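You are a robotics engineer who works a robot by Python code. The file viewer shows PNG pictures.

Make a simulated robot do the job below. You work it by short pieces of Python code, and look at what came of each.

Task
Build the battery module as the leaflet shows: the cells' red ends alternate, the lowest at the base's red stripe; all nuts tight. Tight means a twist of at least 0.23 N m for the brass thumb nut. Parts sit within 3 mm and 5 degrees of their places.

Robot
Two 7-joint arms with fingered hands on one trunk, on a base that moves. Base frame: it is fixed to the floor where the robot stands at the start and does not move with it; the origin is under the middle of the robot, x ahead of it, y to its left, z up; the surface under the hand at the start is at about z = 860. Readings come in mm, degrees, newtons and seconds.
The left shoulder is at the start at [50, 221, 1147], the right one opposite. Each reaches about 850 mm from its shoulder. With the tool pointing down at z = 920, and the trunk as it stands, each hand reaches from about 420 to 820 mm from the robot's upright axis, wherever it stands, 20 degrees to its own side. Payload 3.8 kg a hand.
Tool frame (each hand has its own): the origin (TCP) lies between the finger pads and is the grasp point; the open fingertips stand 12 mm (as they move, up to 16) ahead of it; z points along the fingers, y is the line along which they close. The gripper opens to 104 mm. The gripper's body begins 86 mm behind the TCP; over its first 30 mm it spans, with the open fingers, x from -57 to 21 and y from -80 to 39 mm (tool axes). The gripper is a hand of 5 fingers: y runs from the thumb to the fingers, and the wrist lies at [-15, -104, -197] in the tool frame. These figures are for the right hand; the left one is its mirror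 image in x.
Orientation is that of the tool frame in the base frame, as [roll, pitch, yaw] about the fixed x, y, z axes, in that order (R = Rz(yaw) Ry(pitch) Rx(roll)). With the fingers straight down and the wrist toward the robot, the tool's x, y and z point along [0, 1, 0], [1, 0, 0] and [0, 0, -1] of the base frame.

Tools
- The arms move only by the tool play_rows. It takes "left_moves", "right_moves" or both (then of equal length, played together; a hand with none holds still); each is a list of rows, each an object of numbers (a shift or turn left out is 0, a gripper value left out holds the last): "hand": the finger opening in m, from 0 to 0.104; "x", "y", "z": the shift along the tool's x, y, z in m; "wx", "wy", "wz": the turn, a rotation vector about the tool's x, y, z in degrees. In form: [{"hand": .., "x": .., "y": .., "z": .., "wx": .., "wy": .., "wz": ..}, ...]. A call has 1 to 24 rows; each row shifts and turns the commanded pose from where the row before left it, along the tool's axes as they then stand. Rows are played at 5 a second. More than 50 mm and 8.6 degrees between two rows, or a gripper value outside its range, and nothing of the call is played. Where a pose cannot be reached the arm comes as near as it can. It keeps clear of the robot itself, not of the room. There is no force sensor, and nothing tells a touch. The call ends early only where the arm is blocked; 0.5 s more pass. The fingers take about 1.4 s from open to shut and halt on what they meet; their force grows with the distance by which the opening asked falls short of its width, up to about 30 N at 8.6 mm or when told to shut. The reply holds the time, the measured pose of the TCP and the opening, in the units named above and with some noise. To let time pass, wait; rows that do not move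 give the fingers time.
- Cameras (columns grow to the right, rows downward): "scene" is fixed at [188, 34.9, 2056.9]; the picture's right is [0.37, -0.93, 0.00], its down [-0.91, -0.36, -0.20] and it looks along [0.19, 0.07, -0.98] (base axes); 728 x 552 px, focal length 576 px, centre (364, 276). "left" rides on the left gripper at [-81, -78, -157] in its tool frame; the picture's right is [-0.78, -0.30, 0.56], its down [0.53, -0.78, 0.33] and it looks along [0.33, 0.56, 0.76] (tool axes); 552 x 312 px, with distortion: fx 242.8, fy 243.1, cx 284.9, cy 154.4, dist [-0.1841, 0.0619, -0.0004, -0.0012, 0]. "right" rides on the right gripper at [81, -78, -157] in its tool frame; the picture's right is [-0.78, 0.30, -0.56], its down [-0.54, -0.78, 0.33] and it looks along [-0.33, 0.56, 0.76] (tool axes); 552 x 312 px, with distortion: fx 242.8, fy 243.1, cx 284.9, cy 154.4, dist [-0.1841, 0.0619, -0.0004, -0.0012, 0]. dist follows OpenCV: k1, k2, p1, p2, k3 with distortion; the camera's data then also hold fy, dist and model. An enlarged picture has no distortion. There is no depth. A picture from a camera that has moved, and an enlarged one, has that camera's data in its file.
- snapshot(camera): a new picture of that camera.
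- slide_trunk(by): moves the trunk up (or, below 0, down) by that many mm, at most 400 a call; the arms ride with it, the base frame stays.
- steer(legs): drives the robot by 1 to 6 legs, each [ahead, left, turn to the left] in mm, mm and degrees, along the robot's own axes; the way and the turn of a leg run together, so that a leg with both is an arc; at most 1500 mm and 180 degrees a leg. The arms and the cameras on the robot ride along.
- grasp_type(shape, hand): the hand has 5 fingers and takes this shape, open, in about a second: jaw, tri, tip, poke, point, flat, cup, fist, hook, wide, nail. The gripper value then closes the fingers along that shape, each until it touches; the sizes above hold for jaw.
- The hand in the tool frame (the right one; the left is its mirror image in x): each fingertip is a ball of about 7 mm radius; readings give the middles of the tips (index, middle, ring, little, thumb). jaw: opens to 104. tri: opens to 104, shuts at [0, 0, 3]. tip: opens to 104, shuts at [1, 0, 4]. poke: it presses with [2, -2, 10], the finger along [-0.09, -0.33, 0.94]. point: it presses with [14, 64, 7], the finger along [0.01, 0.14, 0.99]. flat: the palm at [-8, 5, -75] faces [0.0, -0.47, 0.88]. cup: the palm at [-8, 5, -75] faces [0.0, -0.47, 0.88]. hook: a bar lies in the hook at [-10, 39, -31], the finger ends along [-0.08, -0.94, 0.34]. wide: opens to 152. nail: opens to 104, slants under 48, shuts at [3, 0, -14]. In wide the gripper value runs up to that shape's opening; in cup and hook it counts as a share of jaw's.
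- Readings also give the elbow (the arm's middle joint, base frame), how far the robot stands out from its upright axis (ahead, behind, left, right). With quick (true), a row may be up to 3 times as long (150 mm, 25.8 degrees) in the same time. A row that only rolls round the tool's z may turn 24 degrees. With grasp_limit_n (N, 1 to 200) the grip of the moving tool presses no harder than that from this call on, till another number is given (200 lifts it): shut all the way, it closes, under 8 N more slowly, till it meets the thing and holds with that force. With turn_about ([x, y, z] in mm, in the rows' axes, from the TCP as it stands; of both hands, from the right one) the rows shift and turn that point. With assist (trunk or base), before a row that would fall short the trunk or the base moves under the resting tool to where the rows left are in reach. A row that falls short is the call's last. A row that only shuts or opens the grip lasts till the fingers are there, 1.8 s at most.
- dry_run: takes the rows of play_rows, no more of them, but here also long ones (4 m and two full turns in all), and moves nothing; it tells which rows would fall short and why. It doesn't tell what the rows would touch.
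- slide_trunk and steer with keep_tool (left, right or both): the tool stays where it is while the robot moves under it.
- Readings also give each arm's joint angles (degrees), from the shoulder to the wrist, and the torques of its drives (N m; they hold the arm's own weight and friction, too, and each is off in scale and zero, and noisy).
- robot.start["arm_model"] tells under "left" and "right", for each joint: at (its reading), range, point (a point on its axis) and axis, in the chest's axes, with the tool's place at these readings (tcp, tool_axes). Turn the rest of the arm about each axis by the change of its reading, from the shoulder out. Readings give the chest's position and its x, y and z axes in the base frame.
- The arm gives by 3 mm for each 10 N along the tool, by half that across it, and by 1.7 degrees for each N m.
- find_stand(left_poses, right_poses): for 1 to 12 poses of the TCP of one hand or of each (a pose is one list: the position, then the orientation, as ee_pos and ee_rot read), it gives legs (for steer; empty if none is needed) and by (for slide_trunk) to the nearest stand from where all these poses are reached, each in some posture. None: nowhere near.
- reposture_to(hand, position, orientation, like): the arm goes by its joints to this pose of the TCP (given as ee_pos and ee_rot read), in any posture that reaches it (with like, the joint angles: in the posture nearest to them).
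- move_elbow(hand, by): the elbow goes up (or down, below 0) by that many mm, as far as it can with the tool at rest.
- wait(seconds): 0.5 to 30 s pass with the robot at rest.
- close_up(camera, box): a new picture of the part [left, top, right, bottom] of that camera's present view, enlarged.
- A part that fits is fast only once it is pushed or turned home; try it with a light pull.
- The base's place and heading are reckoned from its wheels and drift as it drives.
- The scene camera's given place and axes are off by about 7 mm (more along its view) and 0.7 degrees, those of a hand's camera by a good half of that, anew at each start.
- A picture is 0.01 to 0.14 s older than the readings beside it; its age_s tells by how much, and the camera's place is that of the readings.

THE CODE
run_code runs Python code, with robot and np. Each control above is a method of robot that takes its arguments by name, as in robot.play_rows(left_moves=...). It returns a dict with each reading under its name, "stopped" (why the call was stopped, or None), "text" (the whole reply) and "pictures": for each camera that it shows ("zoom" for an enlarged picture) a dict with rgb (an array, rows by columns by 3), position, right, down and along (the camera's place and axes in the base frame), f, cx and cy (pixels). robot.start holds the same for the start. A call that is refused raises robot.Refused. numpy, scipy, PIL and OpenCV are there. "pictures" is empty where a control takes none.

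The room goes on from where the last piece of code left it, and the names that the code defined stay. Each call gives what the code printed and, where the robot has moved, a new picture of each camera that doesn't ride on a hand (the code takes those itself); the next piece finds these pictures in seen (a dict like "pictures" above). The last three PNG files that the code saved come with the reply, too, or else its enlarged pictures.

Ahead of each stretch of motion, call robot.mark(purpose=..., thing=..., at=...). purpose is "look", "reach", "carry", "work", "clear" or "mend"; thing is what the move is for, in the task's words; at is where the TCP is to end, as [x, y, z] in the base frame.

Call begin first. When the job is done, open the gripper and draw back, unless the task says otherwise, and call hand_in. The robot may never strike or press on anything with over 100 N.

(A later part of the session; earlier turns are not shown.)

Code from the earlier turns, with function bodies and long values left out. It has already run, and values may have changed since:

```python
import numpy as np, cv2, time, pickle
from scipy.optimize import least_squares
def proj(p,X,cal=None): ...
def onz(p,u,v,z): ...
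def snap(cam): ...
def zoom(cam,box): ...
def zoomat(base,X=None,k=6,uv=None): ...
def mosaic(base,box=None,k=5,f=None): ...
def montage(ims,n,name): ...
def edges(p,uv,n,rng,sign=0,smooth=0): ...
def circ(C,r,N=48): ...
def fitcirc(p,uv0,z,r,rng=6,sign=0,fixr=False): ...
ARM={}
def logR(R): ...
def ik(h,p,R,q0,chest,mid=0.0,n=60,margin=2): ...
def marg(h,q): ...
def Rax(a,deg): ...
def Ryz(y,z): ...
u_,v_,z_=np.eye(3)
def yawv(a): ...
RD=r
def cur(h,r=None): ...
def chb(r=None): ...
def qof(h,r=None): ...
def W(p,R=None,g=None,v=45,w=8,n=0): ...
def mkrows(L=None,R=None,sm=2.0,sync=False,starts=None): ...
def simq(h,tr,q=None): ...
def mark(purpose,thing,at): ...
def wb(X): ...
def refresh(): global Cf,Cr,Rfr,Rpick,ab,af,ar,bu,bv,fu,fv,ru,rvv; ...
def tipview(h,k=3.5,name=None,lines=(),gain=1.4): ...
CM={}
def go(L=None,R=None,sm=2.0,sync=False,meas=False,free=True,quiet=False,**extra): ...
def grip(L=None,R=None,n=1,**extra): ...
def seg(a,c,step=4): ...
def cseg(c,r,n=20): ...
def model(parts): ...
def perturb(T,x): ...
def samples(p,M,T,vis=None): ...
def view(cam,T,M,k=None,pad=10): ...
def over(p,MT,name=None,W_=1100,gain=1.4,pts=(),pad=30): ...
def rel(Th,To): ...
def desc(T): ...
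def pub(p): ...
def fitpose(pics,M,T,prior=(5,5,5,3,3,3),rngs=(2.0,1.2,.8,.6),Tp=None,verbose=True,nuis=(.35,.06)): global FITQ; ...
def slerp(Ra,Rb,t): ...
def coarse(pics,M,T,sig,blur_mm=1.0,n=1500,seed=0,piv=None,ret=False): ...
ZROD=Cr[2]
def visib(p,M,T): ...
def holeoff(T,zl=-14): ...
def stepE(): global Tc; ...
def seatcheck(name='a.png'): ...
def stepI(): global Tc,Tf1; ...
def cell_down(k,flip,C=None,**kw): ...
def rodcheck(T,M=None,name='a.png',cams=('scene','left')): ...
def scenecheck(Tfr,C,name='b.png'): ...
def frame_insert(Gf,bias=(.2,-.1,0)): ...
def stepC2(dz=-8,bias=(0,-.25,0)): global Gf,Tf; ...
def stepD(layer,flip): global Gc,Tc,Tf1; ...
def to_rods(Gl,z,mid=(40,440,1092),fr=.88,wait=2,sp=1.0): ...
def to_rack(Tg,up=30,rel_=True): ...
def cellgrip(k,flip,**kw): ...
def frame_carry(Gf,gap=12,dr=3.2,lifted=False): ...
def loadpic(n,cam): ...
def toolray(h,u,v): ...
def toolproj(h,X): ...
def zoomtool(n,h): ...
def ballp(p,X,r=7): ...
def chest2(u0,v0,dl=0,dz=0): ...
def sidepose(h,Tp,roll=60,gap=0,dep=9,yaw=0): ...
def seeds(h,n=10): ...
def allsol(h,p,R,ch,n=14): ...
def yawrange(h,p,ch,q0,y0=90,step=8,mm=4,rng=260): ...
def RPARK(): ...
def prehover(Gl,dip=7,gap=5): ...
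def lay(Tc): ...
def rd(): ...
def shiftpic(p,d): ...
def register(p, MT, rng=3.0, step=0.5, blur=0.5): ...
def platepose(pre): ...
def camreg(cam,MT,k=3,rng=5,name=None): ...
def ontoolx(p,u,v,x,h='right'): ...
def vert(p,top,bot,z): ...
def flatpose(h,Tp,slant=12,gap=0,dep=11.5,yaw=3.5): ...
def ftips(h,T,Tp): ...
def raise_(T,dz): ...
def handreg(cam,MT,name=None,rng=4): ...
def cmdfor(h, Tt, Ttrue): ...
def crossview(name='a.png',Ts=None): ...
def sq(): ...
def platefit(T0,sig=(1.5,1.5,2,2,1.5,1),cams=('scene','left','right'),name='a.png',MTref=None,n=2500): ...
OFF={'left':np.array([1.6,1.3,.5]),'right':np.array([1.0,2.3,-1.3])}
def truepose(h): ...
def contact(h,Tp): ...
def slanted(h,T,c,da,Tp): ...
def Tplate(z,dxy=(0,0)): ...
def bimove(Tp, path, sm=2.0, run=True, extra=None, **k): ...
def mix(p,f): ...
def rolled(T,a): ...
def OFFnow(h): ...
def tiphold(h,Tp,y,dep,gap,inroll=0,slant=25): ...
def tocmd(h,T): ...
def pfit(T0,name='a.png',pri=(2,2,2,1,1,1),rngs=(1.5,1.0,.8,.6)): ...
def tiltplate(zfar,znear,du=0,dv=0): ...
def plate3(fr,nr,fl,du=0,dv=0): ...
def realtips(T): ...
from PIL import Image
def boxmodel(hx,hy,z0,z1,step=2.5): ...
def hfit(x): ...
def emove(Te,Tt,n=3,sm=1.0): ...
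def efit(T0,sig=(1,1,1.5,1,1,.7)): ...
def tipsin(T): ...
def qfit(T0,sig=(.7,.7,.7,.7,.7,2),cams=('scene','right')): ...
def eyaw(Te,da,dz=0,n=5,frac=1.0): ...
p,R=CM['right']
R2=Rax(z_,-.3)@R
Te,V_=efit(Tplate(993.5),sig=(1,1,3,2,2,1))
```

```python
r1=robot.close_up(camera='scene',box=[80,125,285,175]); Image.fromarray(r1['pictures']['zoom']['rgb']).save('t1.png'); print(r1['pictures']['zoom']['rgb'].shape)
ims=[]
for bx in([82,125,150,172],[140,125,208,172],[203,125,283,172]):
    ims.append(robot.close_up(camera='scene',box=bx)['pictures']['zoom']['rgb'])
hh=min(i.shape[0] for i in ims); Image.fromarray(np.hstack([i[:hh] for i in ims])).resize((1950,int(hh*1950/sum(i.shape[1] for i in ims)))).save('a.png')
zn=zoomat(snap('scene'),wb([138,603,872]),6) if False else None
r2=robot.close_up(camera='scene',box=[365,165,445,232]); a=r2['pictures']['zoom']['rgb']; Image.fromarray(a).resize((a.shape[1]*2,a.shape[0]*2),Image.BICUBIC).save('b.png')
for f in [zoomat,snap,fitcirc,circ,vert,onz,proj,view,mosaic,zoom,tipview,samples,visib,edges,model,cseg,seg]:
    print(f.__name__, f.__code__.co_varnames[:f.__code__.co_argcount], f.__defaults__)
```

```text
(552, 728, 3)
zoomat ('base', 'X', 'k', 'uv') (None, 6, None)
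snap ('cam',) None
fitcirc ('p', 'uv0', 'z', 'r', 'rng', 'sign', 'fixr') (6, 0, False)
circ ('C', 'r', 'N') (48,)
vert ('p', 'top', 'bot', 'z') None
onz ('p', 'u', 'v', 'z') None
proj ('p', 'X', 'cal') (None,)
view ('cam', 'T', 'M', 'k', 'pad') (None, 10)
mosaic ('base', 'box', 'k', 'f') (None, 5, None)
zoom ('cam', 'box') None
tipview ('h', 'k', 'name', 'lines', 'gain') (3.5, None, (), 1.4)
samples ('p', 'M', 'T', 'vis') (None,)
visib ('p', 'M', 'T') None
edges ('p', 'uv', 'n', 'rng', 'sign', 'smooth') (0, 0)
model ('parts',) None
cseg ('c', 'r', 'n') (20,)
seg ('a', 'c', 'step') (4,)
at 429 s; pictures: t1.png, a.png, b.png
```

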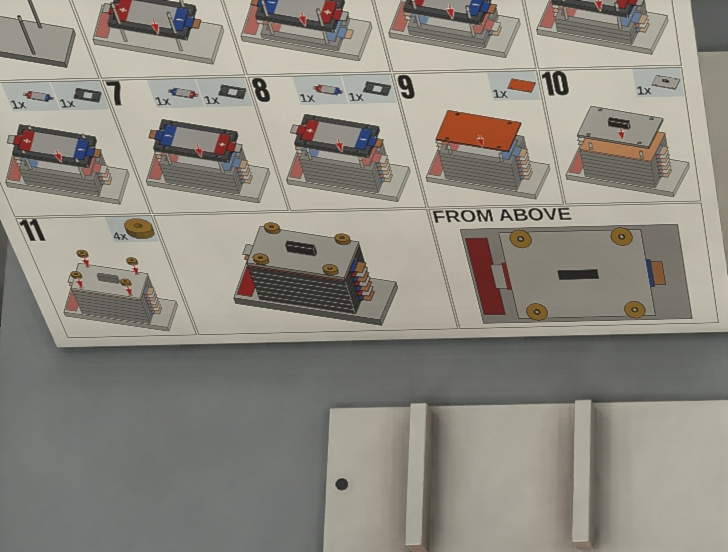

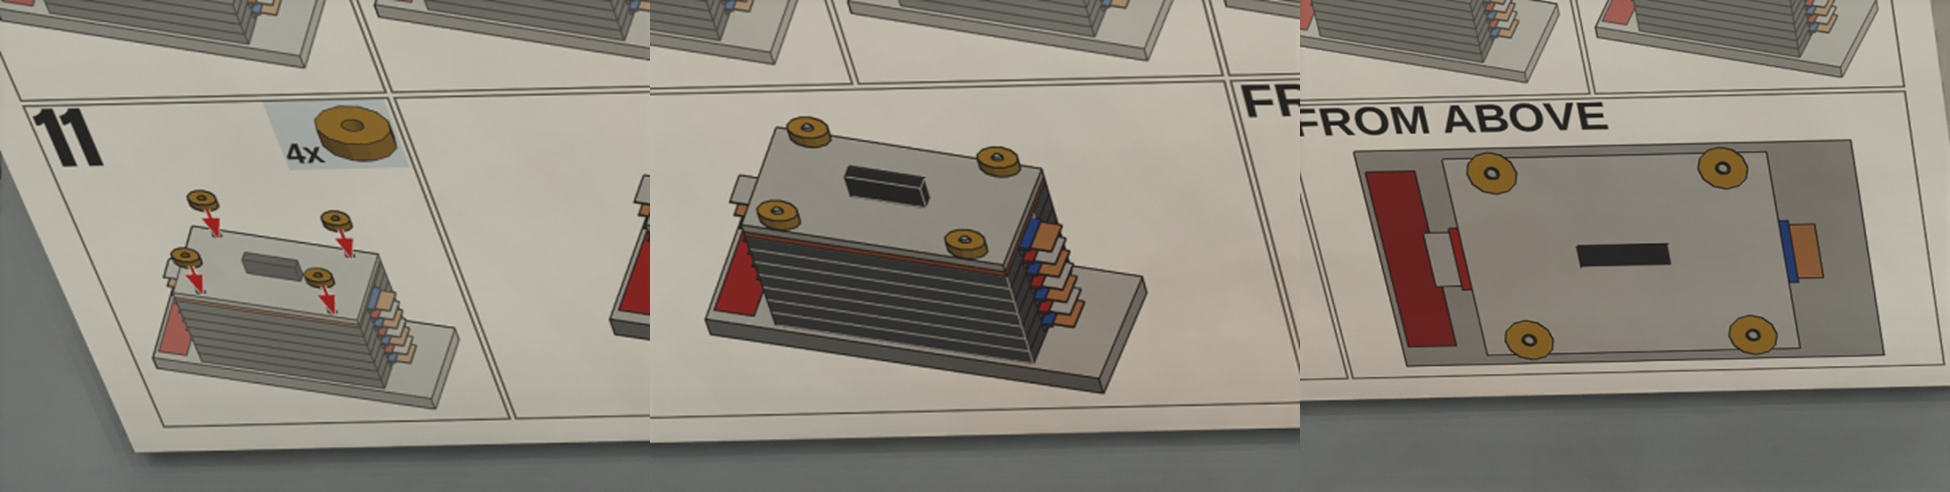

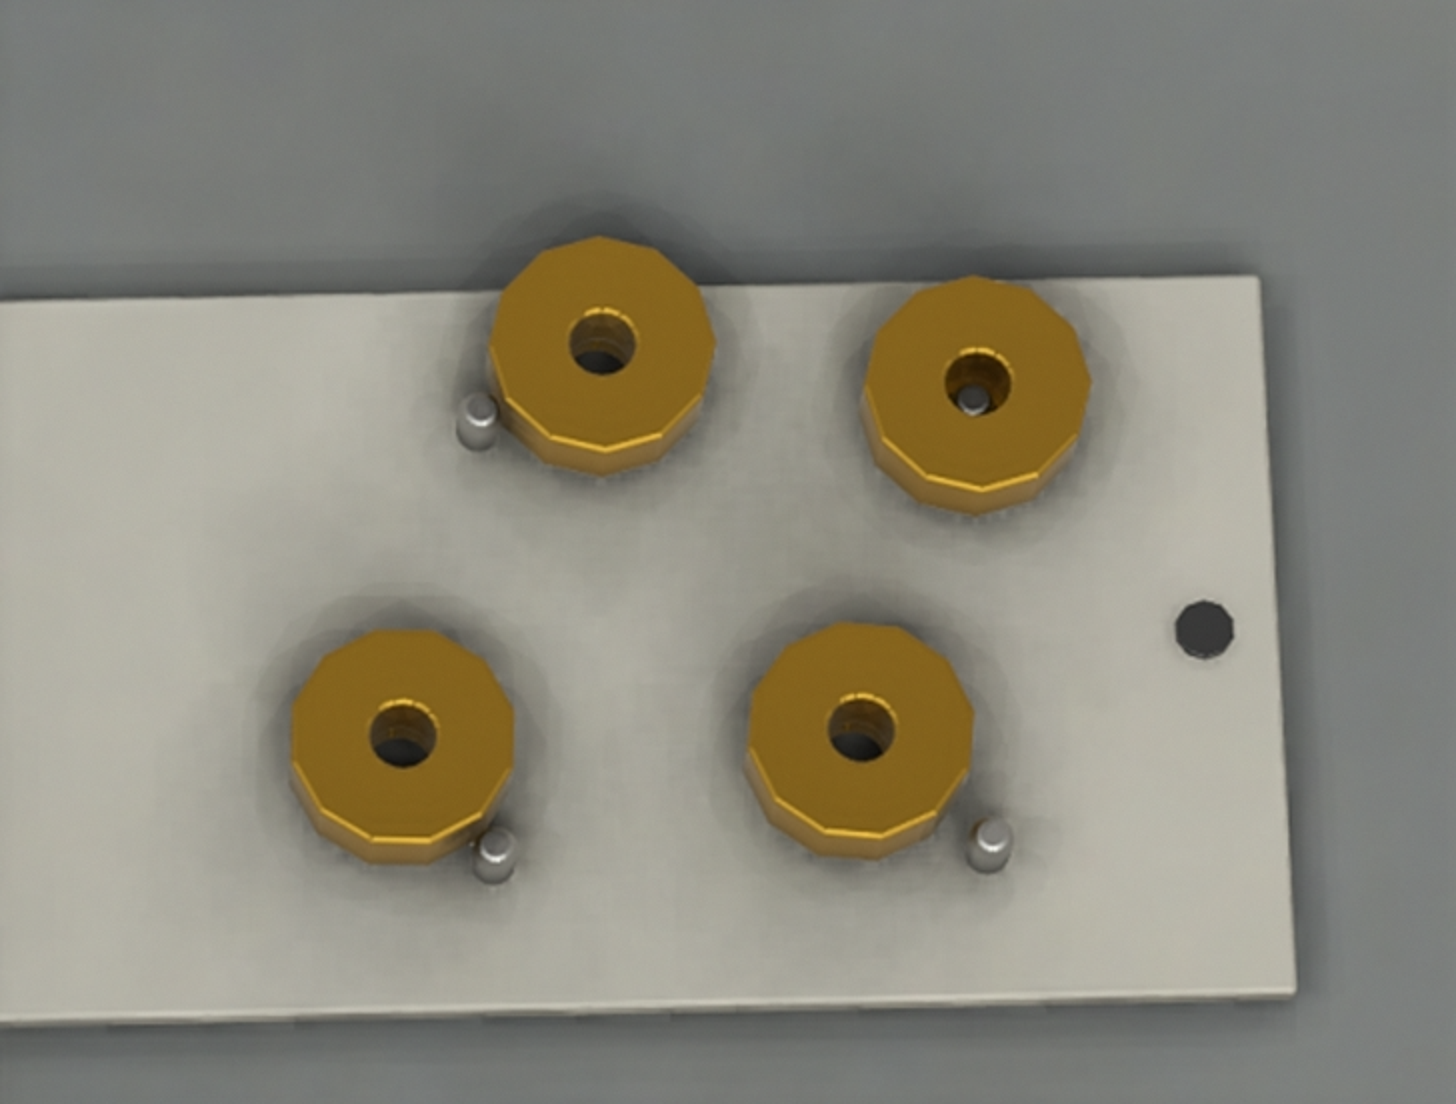

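```python
ROD={'fl':np.array([-358.0,444.8]),'fr':np.array([-218.0,441.0]),'nl':np.array([-361.3,320.9]),'nr':np.array([-221.4,317.0])}
print(ARM['right']['lim'].round(0).tolist(), RD["right joints allow a turn about the tool's z of"], RD['trunk travel left (down, up)'])
def Rz_(a): return Ryz(yawv(a),-z_)
ch=chb(); q0_=qof('right')
for k,xy in ROD.items():
    p=np.r_[xy,1012.]; q,e=ik('right',p,Rz_(120),q0_,ch,mid=1,n=70); out={120:q}
    for sg in(1,-1):
        qq=q.copy(); a=120
        while abs(a-120)<260:
            q2,e=ik('right',p,Rz_(a+sg*10),qq,ch,n=25,margin=3)
            if e>.5 or np.abs(q2-qq).max()>30: break
            qq=q2; a+=sg*10; out[a]=qq
    print(k,min(out),max(out))
    for a in sorted(out):
        if a%30==0 or a in(min(out),max(out)): print('  ',a,out[a].round(0).astype(int).tolist(),round(marg('right',out[a])))
```

```text
[[-66.0, 170.0], [-23.0, 147.0], [-147.0, 147.0], [2.0, 144.0], [-164.0, 164.0], [-115.0, 115.0], [-172.0, 172.0]] [70.0, -260.0] [-336.0, 121.0]
fl 20 240
   20 [91, -16, -98, 57, 70, -112, 140] 3
   30 [88, -12, -94, 65, 61, -112, 133] 3
   60 [75, -2, -81, 84, 36, -109, 105] 6
   90 [76, 10, -83, 96, 38, -91, 83] 24
   120 [77, 18, -83, 100, 47, -71, 54] 41
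   150 [77, 22, -82, 95, 68, -58, 14] 45
   180 [77, 17, -78, 81, 93, -62, -33] 40
   210 [78, 7, -75, 61, 106, -80, -70] 30
   240 [83, -11, -77, 31, 108, -101, -105] 12
fr -30 310
   -30 [116, -11, -142, 64, 136, -95, 169] 3
   0 [97, 7, -105, 80, 85, -112, 160] 3
   30 [89, 16, -96, 96, 62, -112, 136] 3
   60 [71, 25, -78, 109, 36, -109, 101] 6
   90 [72, 36, -79, 116, 39, -88, 76] 27
   120 [72, 44, -78, 116, 52, -66, 44] 28
   150 [74, 46, -78, 108, 77, -56, 1] 36
   180 [74, 40, -75, 94, 100, -65, -43] 50
   210 [76, 30, -75, 79, 110, -83, -75] 32
   240 [79, 18, -77, 63, 111, -102, -102] 13
   270 [86, 9, -89, 53, 113, -112, -131] 3
   300 [97, 2, -111, 53, 119, -112, -160] 3
   310 [98, 1, -112, 56, 115, -112, -168] 3
nl 20 340
   20 [98, -13, -103, 85, 88, -112, 166] 3
   30 [97, -11, -102, 90, 82, -112, 159] 3
   60 [88, -2, -96, 104, 58, -112, 133] 3
   90 [78, 9, -90, 116, 40, -104, 101] 11
   120 [80, 20, -91, 122, 43, -81, 74] 22
   150 [83, 27, -91, 120, 57, -59, 39] 24
   180 [84, 27, -91, 110, 86, -52, -8] 34
   210 [81, 20, -87, 97, 107, -65, -50] 43
   240 [81, 10, -85, 82, 115, -84, -80] 31
   270 [83, -2, -87, 69, 116, -101, -106] 14
   300 [87, -11, -94, 62, 113, -112, -133] 3
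   330 [97, -17, -106, 65, 114, -112, -160] 3
   340 [99, -17, -107, 67, 111, -112, -167] 3
nr 20 340
   20 [99, 14, -105, 114, 84, -112, 169] 3
   30 [98, 16, -104, 118, 77, -112, 161] 3
   60 [88, 26, -97, 130, 54, -112, 130] 3
   90 [69, 39, -82, 139, 35, -102, 91] 5
   120 [71, 51, -82, 141, 43, -75, 61] 3
   150 [74, 57, -83, 135, 65, -56, 21] 9
   180 [76, 54, -83, 124, 94, -56, -25] 20
   210 [76, 45, -81, 112, 110, -71, -59] 32
   240 [78, 35, -82, 101, 115, -89, -85] 26
   270 [80, 25, -84, 94, 114, -104, -107] 11
   300 [87, 18, -92, 92, 112, -112, -131] 3
   330 [96, 13, -103, 97, 108, -112, -155] 3
   340 [98, 12, -104, 100, 104, -112, -162] 3
at 429 s; pictures: none, as the robot has not moved
```

```python
def nutmodel(Rn=15.,bore=4.3,z=0):
    X=[];Tn=[]
    for k in range(12):
        a=np.radians(30*k); n=np.array([np.cos(a),np.sin(a),0]); t=np.array([-np.sin(a),np.cos(a),0]); ap=Rn*np.cos(np.radians(15))
        for s in(-2.4,-.8,.8,2.4): X.append(n*ap+t*s+[0,0,z]); Tn.append(t)
    if bore:
        for a in np.radians(np.arange(0,360,20)): X.append([bore*np.cos(a),bore*np.sin(a),z]); Tn.append([-np.sin(a),np.cos(a),0])
    return dict(X=np.array(X,float),T=np.array(Tn,float))
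NUT0={'n3':(99.8,578.2,0),'n4':(159.6,577.1,-3),'n1':(128.2,631.3,15),'n2':(177.3,624.2,15)}
NUT={}; ims=[]
for k,(u,v,a) in NUT0.items():
    T=(np.array([u,v,876.5]),Rax(z_,a)); M_NUT=nutmodel(14.9,4.4); vv=view('scene',T,M_NUT,k=6)
    T=coarse([vv],M_NUT,T,(.7,.7,.01,.01,.01,4),blur_mm=.5,n=800); T=fitpose([vv],M_NUT,T,(2,2,.01,.01,.01,8),rngs=(1,.6,.5,.4)); NUT[k]=T; print(k,desc(T)); ims.append(over(vv,[(M_NUT,T)],W_=480))
montage(ims,4,'a.png')
```

```text
fit [('scene', 66, 'in 1.00')] sd [0.05 0.07 0.01 0.01 0.01 1.54] dk []
n3 p [ 99.79 578.13 876.49] rpy [ 0.01  0.   -3.19]
fit [('scene', 66, 'in 1.00')] sd [0.06 0.07 0.01 0.01 0.01 1.58] dk []
n4 p [159.56 576.99 876.51] rpy [ 0.01  0.   -6.91]
fit [('scene', 66, 'in 1.00')] sd [0.06 0.12 0.01 0.01 0.01 1.79] dk []
n1 p [128.19 631.34 876.49] rpy [-0.    0.01 13.7 ]
fit [('scene', 66, 'in 1.00')] sd [0.06 0.07 0.01 0.01 0.01 1.64] dk []
n2 p [177.25 624.1  876.5 ] rpy [-0.01 -0.02 14.58]
at 429 s; pictures: a.png
```

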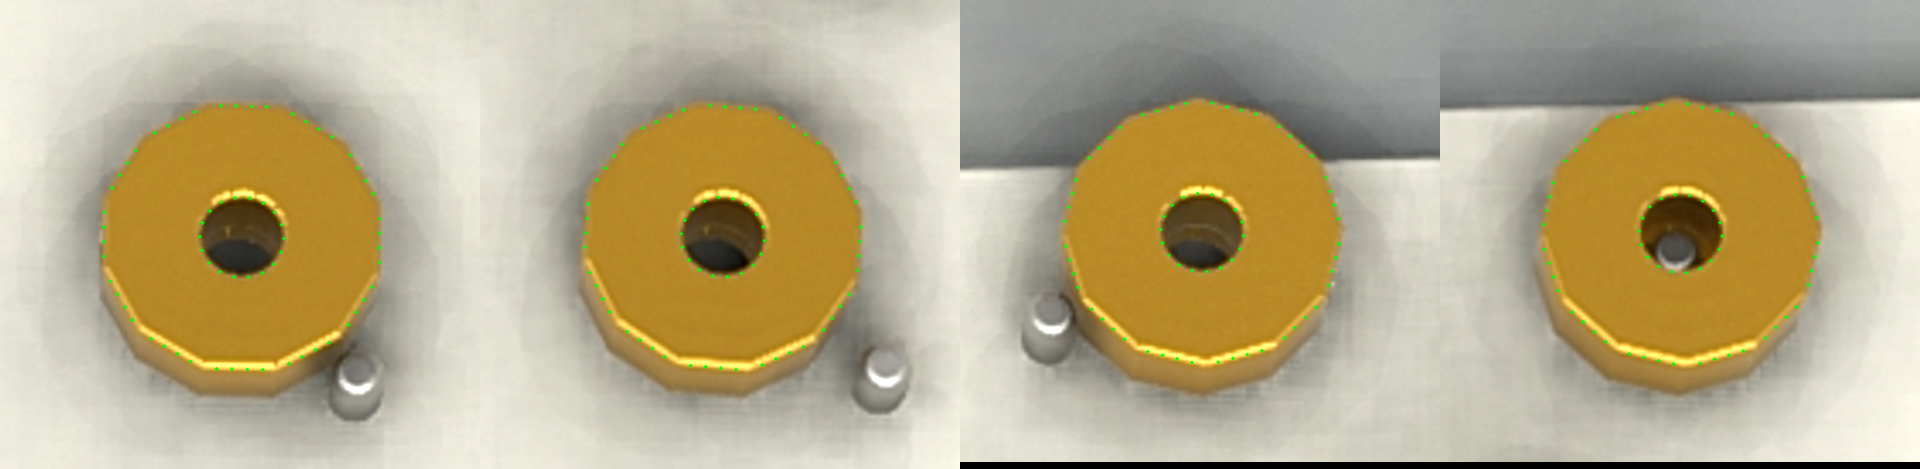

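```python
p,R=CM['right']
def nutgrasp(k,yaw,dz=0): 
    R=Rz_(yaw); return np.r_[NUT[k][0][:2],878.3+dz]-R[:,1]*1.0,R
Tg=nutgrasp('n3',87,24)
DC=np.array([0.0,2.5,-1.7])   # true - commanded, near the supply bar
WRr=[W(p,g=42,n=3),W(p+[3,2,32],g=44,n=2),W(np.array([-120,480,1040.]),slerp(R,Tg[1],.6),v=48),W(Tg[0]+[-25,-12,45],Tg[1],v=48),W(Tg[0]-DC,n=2)]
kw,trs=mkrows(None,WRr,starts=CM,sm=1.5); Q,E=simq('right',trs['right'][1]); print(len(Q),Q[-1].round(0),min(marg('right',q) for q in Q).round(0),E.max().round(1))
for p_,R_,g_ in trs['right'][1][:9]: print(p_.round(0),g_)
mark('clear','end plate',p+[0,0,32])
grip(None,42)
mark('reach','brass thumb nut',Tg[0])
go(None,WRr[1:],sm=1.5)
print(RD['right_fingertips'])
MTn=[(M_NUT,NUT[k]) for k in NUT]
Th,im=handreg('right',MTn,rng=4.2); montage([im],1,'a.png')
Te,V_=platefit(Tplate(993.2),sig=(.7,.7,1,.5,.5,.5),cams=('scene','left'),name='b.png'); print(holeoff(Te,-7.5))
```

```text
18 [ 63.  58. -75.  78.  57. -44.  34.] 8.0 0.0
[-289.  378. 1015.] 7.965598043459528
[-289.  378. 1015.] 19.827990217297643
[-289.  378. 1015.] 31.690382391135756
[-289.  378. 1019.] 42.12590064040329
[-287.  379. 1032.] 43.087716222065836
[-277.  385. 1044.] 44.0
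[-244.  405. 1045.] 44.0
[-205.  429. 1044.] 44.0
[-165.  453. 1042.] 44.0
right t 431.0 g 41.5 tips [[8.9, 28.2, 4.1], [-8.1, 28.8, 4.1], [-25.4, -6.9, -56.0], [-35.5, -8.0, -61.6], [-0.5, -29.0, 3.4]] at [-289.5  378.3 1016.4]
right rows 15 t 434.6 at [ 99.3 576.4 904.6] err [-0.39  1.73  0.56] [ 0.   -0.18 -0.  ] m-c [-0.3  1.4  0.3] g 43.0 q [62, 57, -74, 78, 56, -45, 33]
[[8.7, 29.1, 4.0], [-8.3, 29.0, 3.8], [-25.7, -7.2, -54.7], [-35.5, -8.0, -61.6], [0.1, -29.7, 3.3]]
joint [('right', 0, 63, '1.00'), ('right', 2, 8, '1.00'), ('right', 3, 12, '0.42')] cost 12.6 dk [[-0.1, -0.53, 1.45, -0.04, 0.0, -0.1]]
right true-read [ 0.81  0.51 -0.7 ] true-cmd [ 0.5   1.95 -0.38] rot [ 0.04 -0.    0.1 ]
fit [('scene', 248, 'in 0.92'), ('left', 248, 'in 0.79')] sd [0.09 0.06 0.31 0.07 0.06 0.02] dk [[1.36, -1.09, 2.2, 0.05, 0.11, 0.11]]
fit [('scene', 248, 'in 0.92'), ('left', 248, 'in 0.79')] sd [0.09 0.06 0.31 0.07 0.06 0.02] dk [[1.35, -1.09, 2.19, 0.05, 0.11, 0.11]]
fit [('scene', 248, 'in 0.92'), ('left', 248, 'in 0.79')] sd [0.09 0.06 0.31 0.07 0.06 0.02] dk [[1.35, -1.09, 2.19, 0.05, 0.11, 0.11]]
p [-290.02  381.48  992.36] rpy [ 0.07 -0.23 -2.05]
[[  0.2   -0.08 -25.18]
 [ -0.87  -0.04 -25.34]
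 [  0.24   1.14 -25.75]
 [ -0.83   1.17 -25.91]]
at 435 s; pictures: scene, a.png, b.png
```

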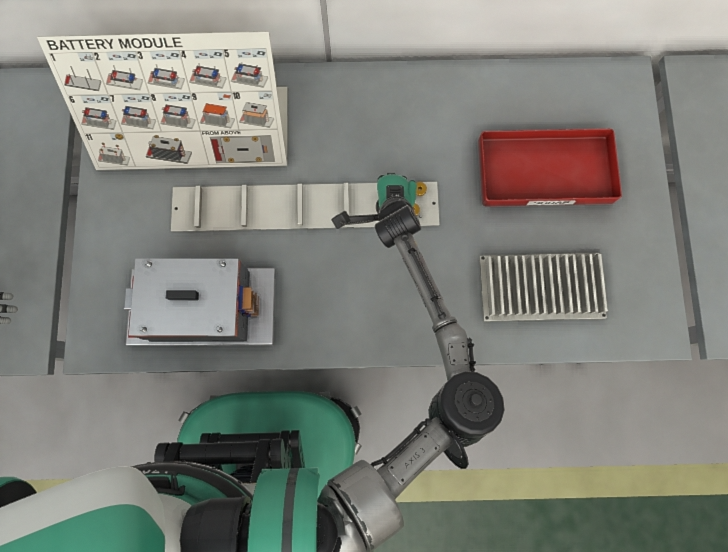

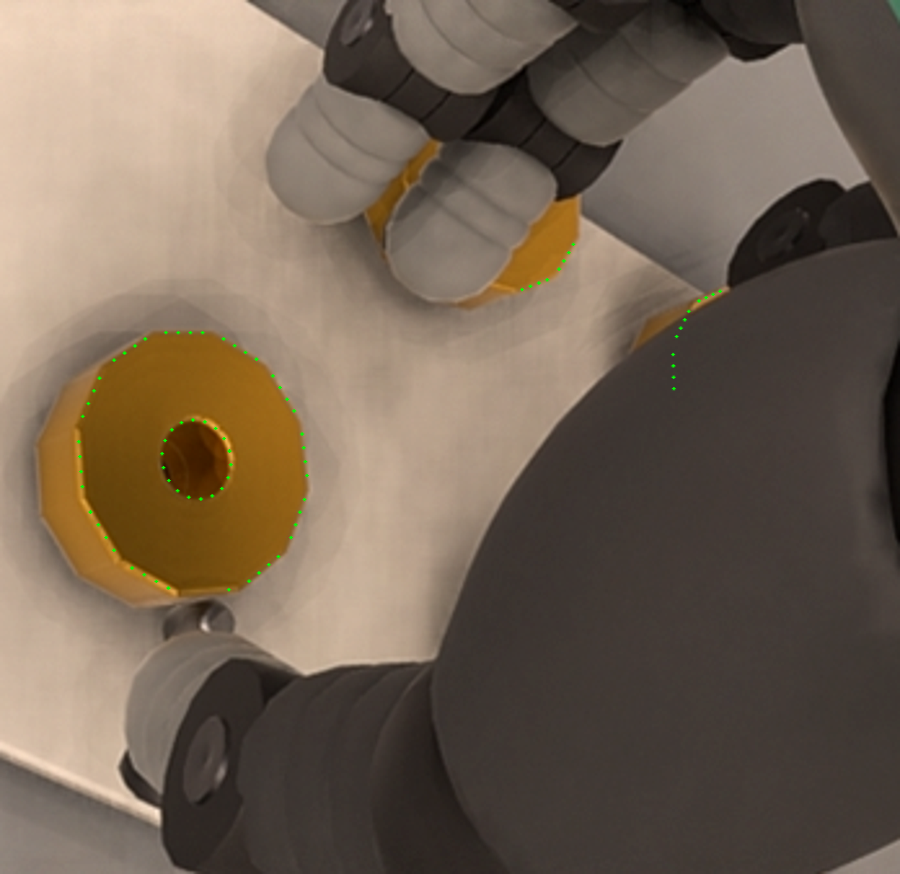

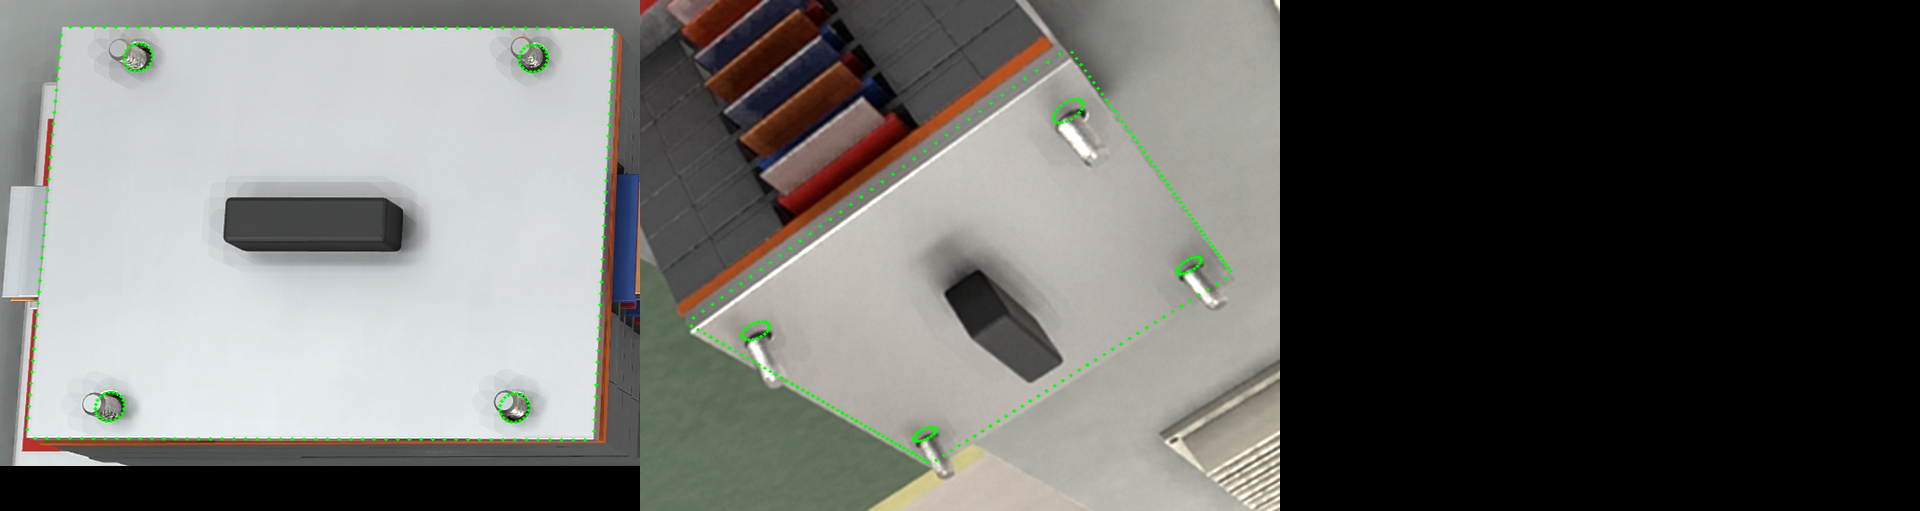

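```python
Tg=nutgrasp('n3',87)
pc,Rc=cmdfor('right',Tg,(Th[0]+[0,0,-.3],Th[1])); Rc=Tg[1]
mark('reach','brass thumb nut',Tg[0])
go(None,[W(pc,Rc,g=40,n=3)],sm=1.0); print(RD['right_fingertips'])
Th,im=handreg('right',MTn[:1],rng=3.5); print((Th[0]-Tg[0]).round(2))
montage([im],1,'a.png')
```

```text
right rows 4 t 435.7 at [ 99.6 575.  878.4] err [ 0.32 -0.17 -0.61] [-0.08 -0.17  0.02] m-c [ 0.2 -0.1 -0.5] g 40.2 q [62, 56, -77, 76, 56, -41, 34]
[[9.1, 27.3, 4.6], [-7.8, 27.6, 4.1], [-25.7, -7.2, -54.7], [-35.5, -8.0, -61.6], [0.0, -27.7, 3.0]]
joint [('right', 0, 66, '0.95')] cost 8.6 dk [[0.34, -0.15, 0.28, -0.04, -0.01, -0.0]]
right true-read [1.06 1.55 1.22] true-cmd [1.28 1.42 0.68] rot [0.04 0.01 0.  ]
[ 0.88 -0.58  1.29]
at 436 s; pictures: scene, a.png
```

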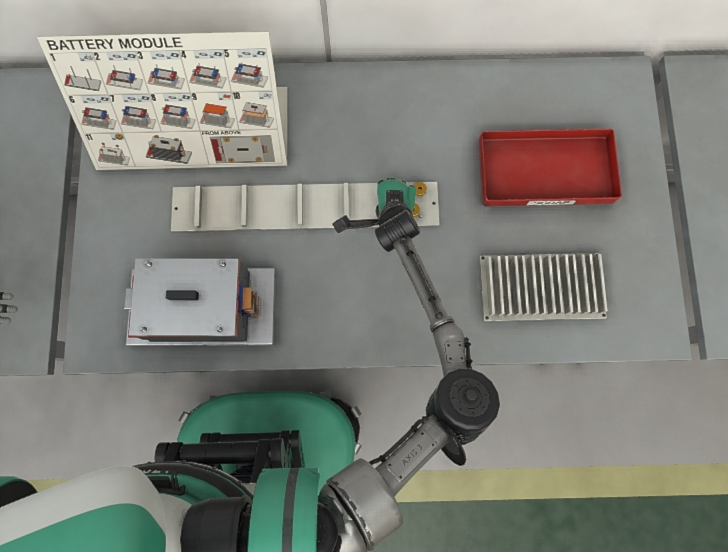

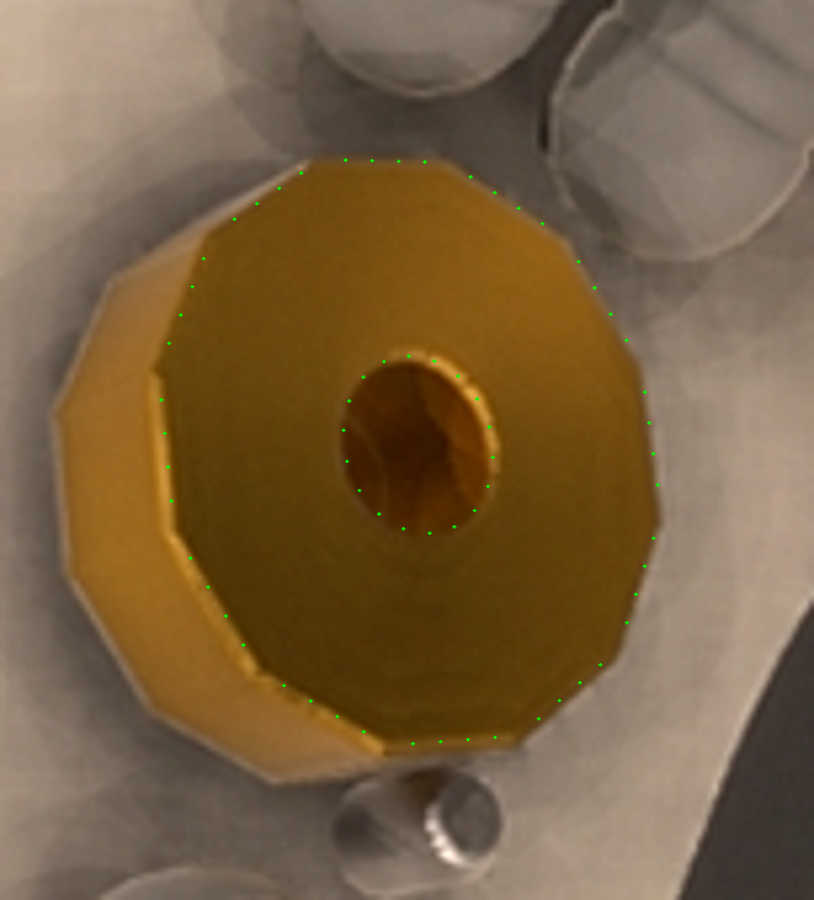

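```python
pc=CM['right'][0]+[-1.3,0,-.4]
go(None,[W(pc,g=35,n=1)],sm=.3)
grip(None,22,grasp_limit_n=12); print(RD['right_fingertips'],RD['right_gripper_width'])
def nutinhand(T0=None,name='a.png',k=6):
    p,R=cur('right')
    if T0 is None: T0=(p+R@[0,1,1.5],R@np.diag([1,-1,-1]))
    v=view('right',T0,M_NUT,k=k)
    T=coarse([v],M_NUT,T0,(1,1,.5,2,2,4),blur_mm=.5,n=1200); T=fitpose([v],M_NUT,T,(2,2,2,4,4,8),rngs=(.8,.5,.4,.3),nuis=(.001,.001))
    G=rel((p,R),T); print('nut in hand',G[0].round(2),'axis',G[1][:,2].round(3),'yaw',round(np.degrees(np.arctan2(G[1][1,0],G[1][0,0])),1))
    return T,G,v
Tn,Gn,v=nutinhand(); im1=over(v,[(M_NUT,Tn)],W_=700)
mark('carry','brass thumb nut',pc+[0,0,30])
go(None,[W(pc+[0,0,10],n=1),W(pc+[-4,-2,32],n=2)],sm=1.0,free=False); print(RD['right_fingertips'],RD['right_gripper_width'])
Tn,Gn,v=nutinhand(); montage([im1,over(v,[(M_NUT,Tn)],W_=700)],2,'a.png')
```

```text
right rows 2 t 436.6 at [ 99.2 576.5 879.5] err [1.21 1.36 0.98] [ 0.03 -0.19 -0.03] m-c [1.  1.1 0.7] g 33.9 q [62, 56, -77, 76, 56, -41, 34]
right t 437.9 g 25.3 tips [[9.0, 17.2, 2.7], [-8.4, 17.1, 4.4], [-24.9, -6.8, -61.1], [-35.4, -8.5, -66.9], [0.8, -18.2, 1.9]] at [ 99.3 576.5 879.4]
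[[9.0, 17.2, 2.7], [-8.4, 17.1, 4.4], [-24.9, -6.8, -61.1], [-35.4, -8.5, -66.9], [0.8, -18.2, 1.9]] 25.3
fit [('right', 35, 'in 1.00')] sd [0.61 0.56 1.17 1.37 1.03 2.83] dk []
nut in hand [0.43 0.42 0.62] axis [ 0.    0.08 -1.  ] yaw 3.6
right rows 4 t 439.2 at [ 93.2 573.2 910.1] err [-0.83  0.03 -0.4 ] [ 0.01 -0.11 -0.07] m-c [-0.8  0.  -0.4] g 23.9 q [64, 58, -76, 80, 56, -45, 35]
[[9.0, 17.2, 2.7], [-8.3, 18.6, 3.7], [-25.3, -4.4, -65.9], [-37.6, -5.6, -70.2], [0.0, -18.7, 2.4]] 23.9
fit [('right', 36, 'in 1.00')] sd [0.63 0.58 1.22 1.56 1.13 2.97] dk []
nut in hand [ 0.73 -0.14  0.4 ] axis [ 0.    0.06 -1.  ] yaw 4.5
at 439 s; pictures: scene, a.png
```

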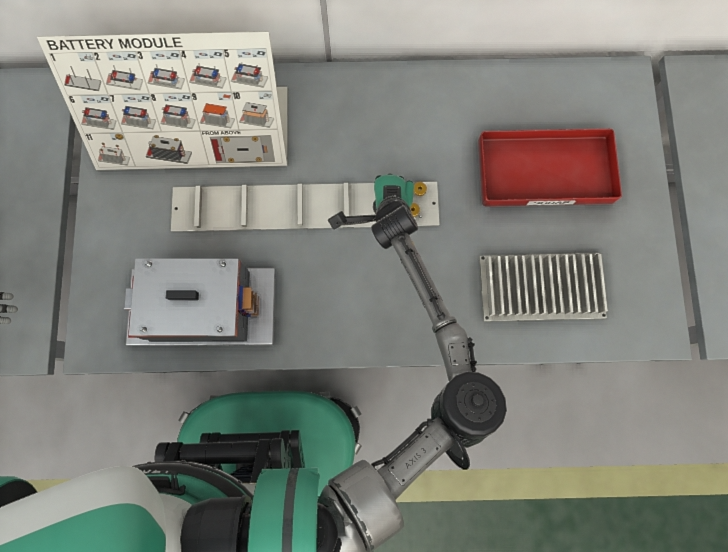

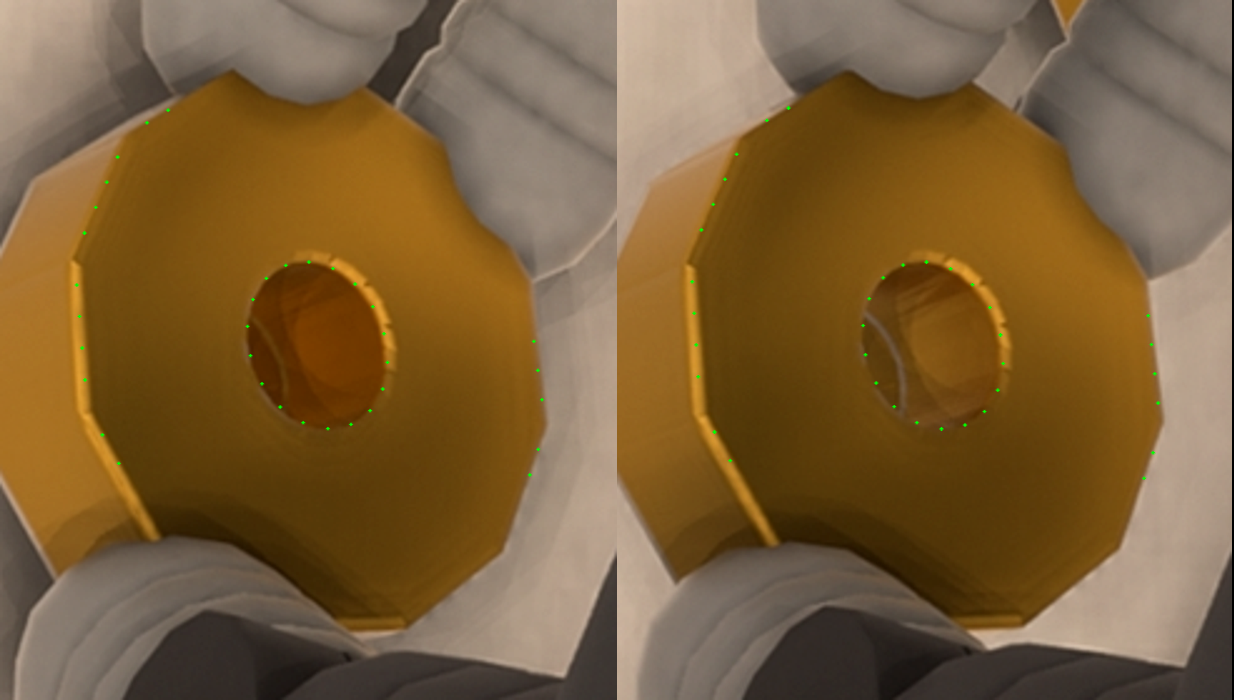

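```python
def ring(c,r,n=24): 
    a=np.linspace(0,2*np.pi,n,endpoint=False); return np.c_[c[0]+r*np.cos(a),c[1]+r*np.sin(a),np.full(n,c[2])]
def draw(v,pts_list,c,half,size=480,gain=1.0,cols=((0,255,0),(255,0,0),(0,255,255),(255,0,255))):
    uv=proj(v,wb(np.array(c,float))[None])[0]; d=np.linalg.norm(wb(np.array(c,float))-np.array(v['position'])); hp=half*v['f']/d; s=size/(2*hp)
    A=np.array([[s,0,size/2-s*uv[0]],[0,s,size/2-s*uv[1]]]); im=cv2.warpAffine(v['rgb'],A,(size,size),flags=cv2.INTER_CUBIC); im=np.clip(im*gain,0,255).astype(np.uint8).copy()
    for P_,col in zip(pts_list,cols*5):
        for q in proj(v,wb(np.array(P_,float)))@A[:,:2].T+A[:,2]: cv2.circle(im,(int(round(q[0])),int(round(q[1]))),1,col,-1)
    return im
Mbox=lambda h: dict(X=np.array([[x,y,z] for x in(-h,h) for y in(-h,h) for z in(-h,h)],float),T=np.tile([1.,0,0],(8,1)))
RV={}; ims=[]
for cam in('left','scene'):
    for k,xy in ROD.items():
        c=np.r_[xy,ZROD]; v=view(cam,(c-[0,0,6],np.eye(3)),Mbox(14),k=6); RV[cam,k]=v
        if cam=='left': v=shiftpic(v,OFF['left'])
        ims.append(draw(v,[ring(c,3.0),ring(c-[0,0,1],3.9),ring(c-[0,0,17.4],3.9)],c-[0,0,6],16))
Image.fromarray(np.vstack([np.hstack(ims[:4]),np.hstack(ims[4:])])).save('a.png'); print(RV['left','fl'].keys(),RV['left','fl']['f'],RV['left','fl']['rgb'].shape)
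```

```text
dict_keys(['position', 'right', 'down', 'along', 'cam', 'rgb', 'f', 'cx', 'cy', 'rd', 'stand']) 1456.8000000000002 (351, 616, 3)
at 439 s; pictures: a.png
```

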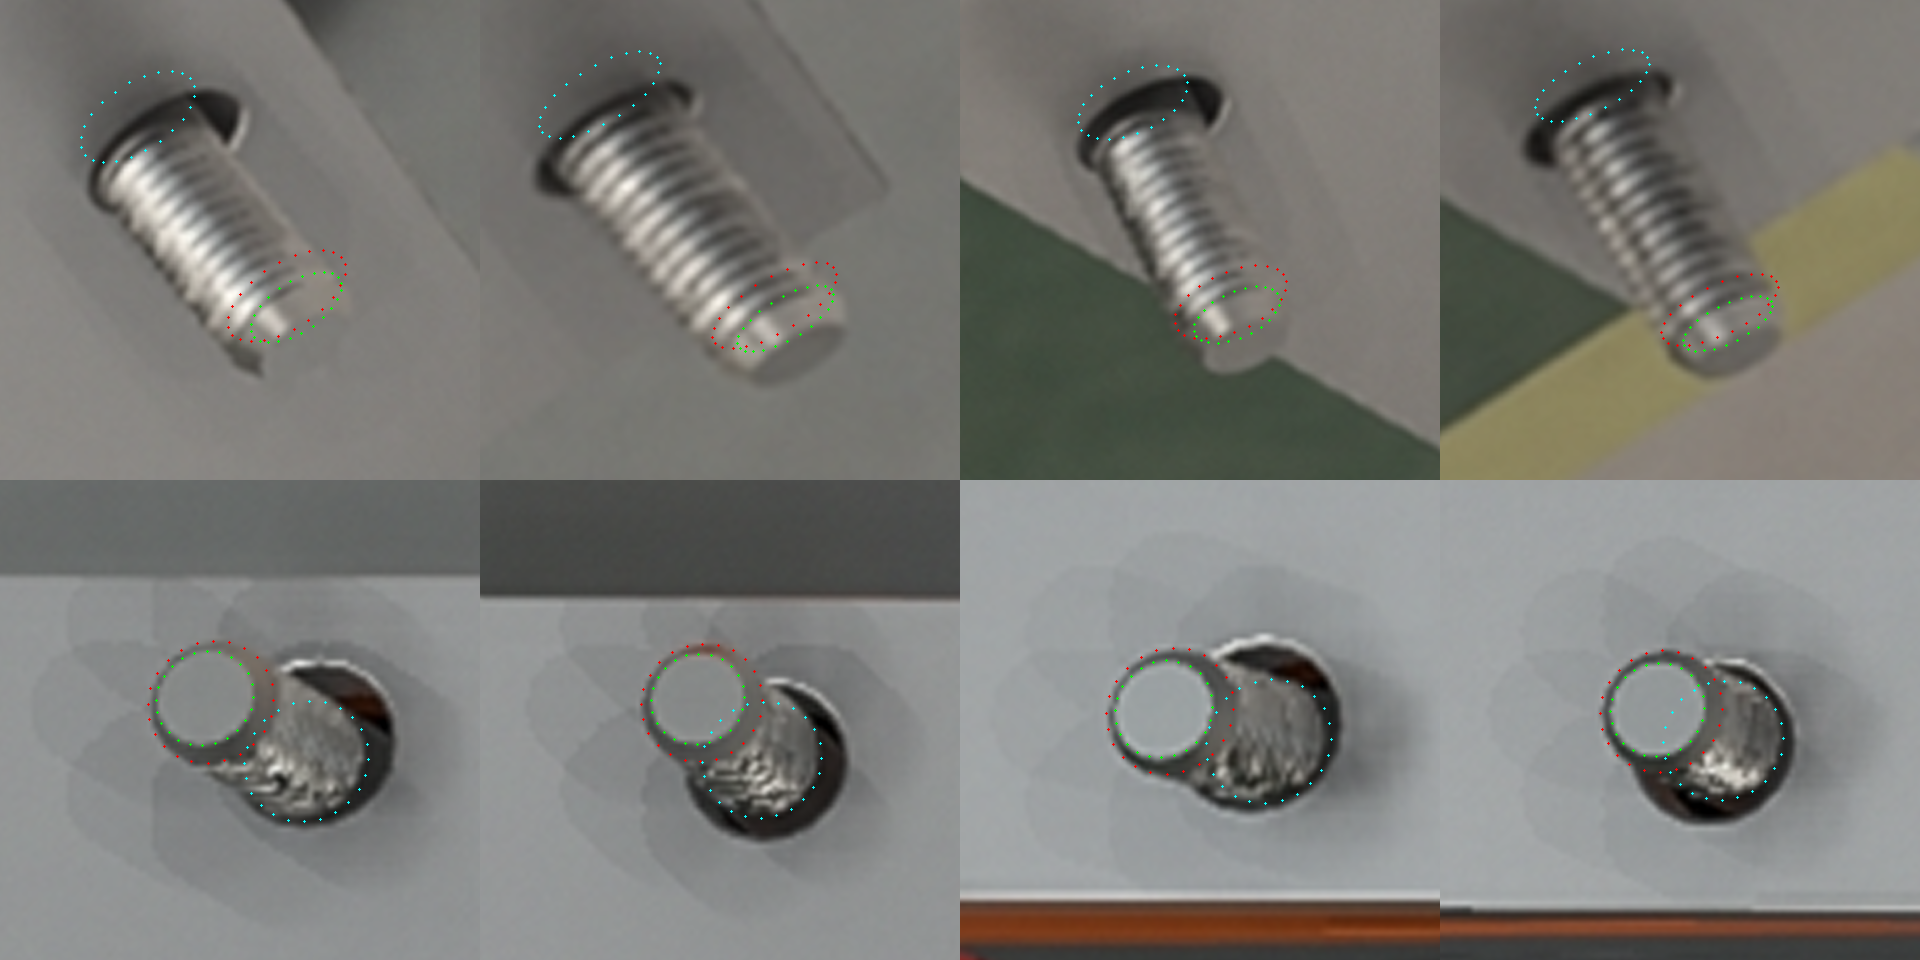

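```python
from scipy.spatial import ConvexHull
from scipy.ndimage import map_coordinates, gaussian_filter1d
NR,NH,NC=15.0,10.0,0.45
def nutverts(Rn=None,H=None,c=None):
    Rn=Rn or NR; H=H or NH; c=c or NC; a=np.radians(15+30*np.arange(12)); D=np.c_[np.cos(a),np.sin(a),0*a]
    return np.vstack([D*(Rn-c),D*Rn-[0,0,c],D*Rn-[0,0,H-c],D*(Rn-c)-[0,0,H]])
def brass(v):
    if 'br' not in v: f=cv2.GaussianBlur(v['rgb'].astype(np.float32),(0,0),.8); v['br']=(f[...,0]-f[...,2])/(f.sum(2)+12)
    return v['br']
def silpts(v,T,VX,rng):
    uv=proj(v,wb(T[0]+VX@T[1].T)); hl=ConvexHull(uv).vertices; mm=np.linalg.norm(wb(T[0])-np.array(v['position']))/v['f']; X=[];E=[];Nn=[]; cen=uv.mean(0); Bz=brass(v)
    for i,j in zip(hl,np.roll(hl,-1)):
        L=np.linalg.norm(uv[j]-uv[i])*mm
        if L<2.2: continue
        t=(uv[j]-uv[i])/L*mm; n=np.array([t[1],-t[0]]); n*=np.sign(n@(uv[i]-cen))
        for s in np.linspace(.8/L,1-.8/L,max(2,int(L/1.2))):
            q=uv[i]+s*(uv[j]-uv[i]); pad=max(2.5,.5/mm); d=np.arange(-rng/mm-pad,rng/mm+pad,.25); P_=q+d[:,None]*n
            pr=map_coordinates(Bz,[P_[:,1],P_[:,0]],order=1,mode='nearest'); g=-np.gradient(gaussian_filter1d(pr,2)); m=int(pad*4); k=m+np.argmax(g[m:-m]); ins,out=pr[k-m+1],pr[min(len(pr)-1,k+m-1)]
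            if ins>.2 and out<.2 and ins-out>.12 and m<k<len(pr)-m-1:
                w=np.clip(g[k-m+1:k+m],0,None)**2; X.append(VX[i]+s*(VX[j]-VX[i])); E.append(q+n*(d[k-m+1:k+m]@w/w.sum())); Nn.append(n)
    return np.array(X),np.array(E),np.array(Nn),mm
def nutfit(V,T0,prior=(2,2,2,3,3,8),rngs=(2.5,1.5,.9,.6,.5),free=(),VX=None,verbose=True):
    # free: views whose camera may shift by a little (sd 1.5 mm) against the others
    T=T0; VX=nutverts() if VX is None else VX; dk=np.zeros((len(V),3))
    for rg in rngs:
        D=[silpts(v,(T[0]+dk[i],T[1]),VX,rg) for i,v in enumerate(V)]
        def f(x,parts=False):
            Tt=perturb(T,x[:6]); r=[]; d=np.zeros((len(V),3)); d[list(free)]=x[6:].reshape(-1,3)
            for i,(X,E,Nn,mm) in enumerate(D):
                r.append(np.sum((proj(V[i],wb(Tt[0]+d[i]+X@Tt[1].T))-E)*Nn,1)*mm if len(X) else np.zeros(0))
            if parts: return r
            return np.concatenate([a/max(.1,.7*D[i][3]) for i,a in enumerate(r)]+[np.r_[Tt[0]-T0[0],np.degrees(logR(Tt[1]@T0[1].T))]/np.array(prior),x[6:]/1.5])
        s=least_squares(f,np.r_[np.zeros(6),dk[list(free)].ravel()],loss='cauchy',f_scale=max(1.,2.5*rg-.5)); pr=f(s.x,True); T=perturb(T,s.x[:6]); dk[list(free)]=s.x[6:].reshape(-1,3)
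    global NQ; NQ=[(V[i]['cam'],len(a),round(float(np.median(np.abs(a))),3) if len(a) else None) for i,a in enumerate(pr)]
    if verbose: print('nutfit',desc(T),NQ,dk[list(free)].round(2).tolist())
    return T,dk
def nutdraw(v,T,extra=(),half=26,size=480,gain=1.15):
    VX=nutverts(); P_=[]
    for o in(12,24):
        for k in range(12):
            for s in(0,.33,.66): P_.append(VX[o+k]+s*(VX[o+(k+1)%12]-VX[o+k]))
    return draw(v,[T[0]+np.array(P_)@T[1].T,T[0]+ring([0,0,0],4.4)@T[1].T]+list(extra),T[0]-[0,0,8],half,size,gain)
v=view('right',(Tn[0]-[0,0,5],np.eye(3)),Mbox(17),k=6)
for H in(9.5,10,10.5):
    for Rn in(14.8,15,15.2):
        T,_=nutfit([v],Tn,VX=nutverts(Rn,H),verbose=False); G=rel(cur('right'),T); print(H,Rn,G[0].round(2),G[1][:,2].round(3),NQ)
T,_=nutfit([v],Tn); Image.fromarray(nutdraw(v,T,size=900,half=22)).save('a.png')
```

```text
9.5 14.8 [ 1.78 -1.15 -1.56] [ 0.01 -0.   -1.  ] [('right', 45, 0.016)]
9.5 15 [ 0.86 -0.24  0.36] [ 0.02 -0.   -1.  ] [('right', 47, 0.016)]
9.5 15.2 [-0.06  0.67  2.27] [ 0.02 -0.   -1.  ] [('right', 47, 0.02)]
10 14.8 [ 1.31 -0.67 -0.92] [ 0.01  0.01 -1.  ] [('right', 49, 0.014)]
10 15 [0.38 0.22 0.99] [ 0.01  0.01 -1.  ] [('right', 48, 0.01)]
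10 15.2 [-0.56  1.13  2.95] [ 0.01  0.01 -1.  ] [('right', 49, 0.013)]
10.5 14.8 [ 0.87 -0.22 -0.36] [-0.    0.03 -1.  ] [('right', 49, 0.014)]
10.5 15 [-0.05  0.68  1.55] [-0.    0.03 -1.  ] [('right', 49, 0.014)]
10.5 15.2 [-1.01  1.6   3.53] [ 0.    0.02 -1.  ] [('right', 51, 0.013)]
nutfit p [ 92.83 573.4  909.12] rpy [  0.52   0.64 174.5 ] [('right', 48, 0.01)] []
at 439 s; pictures: a.png
```

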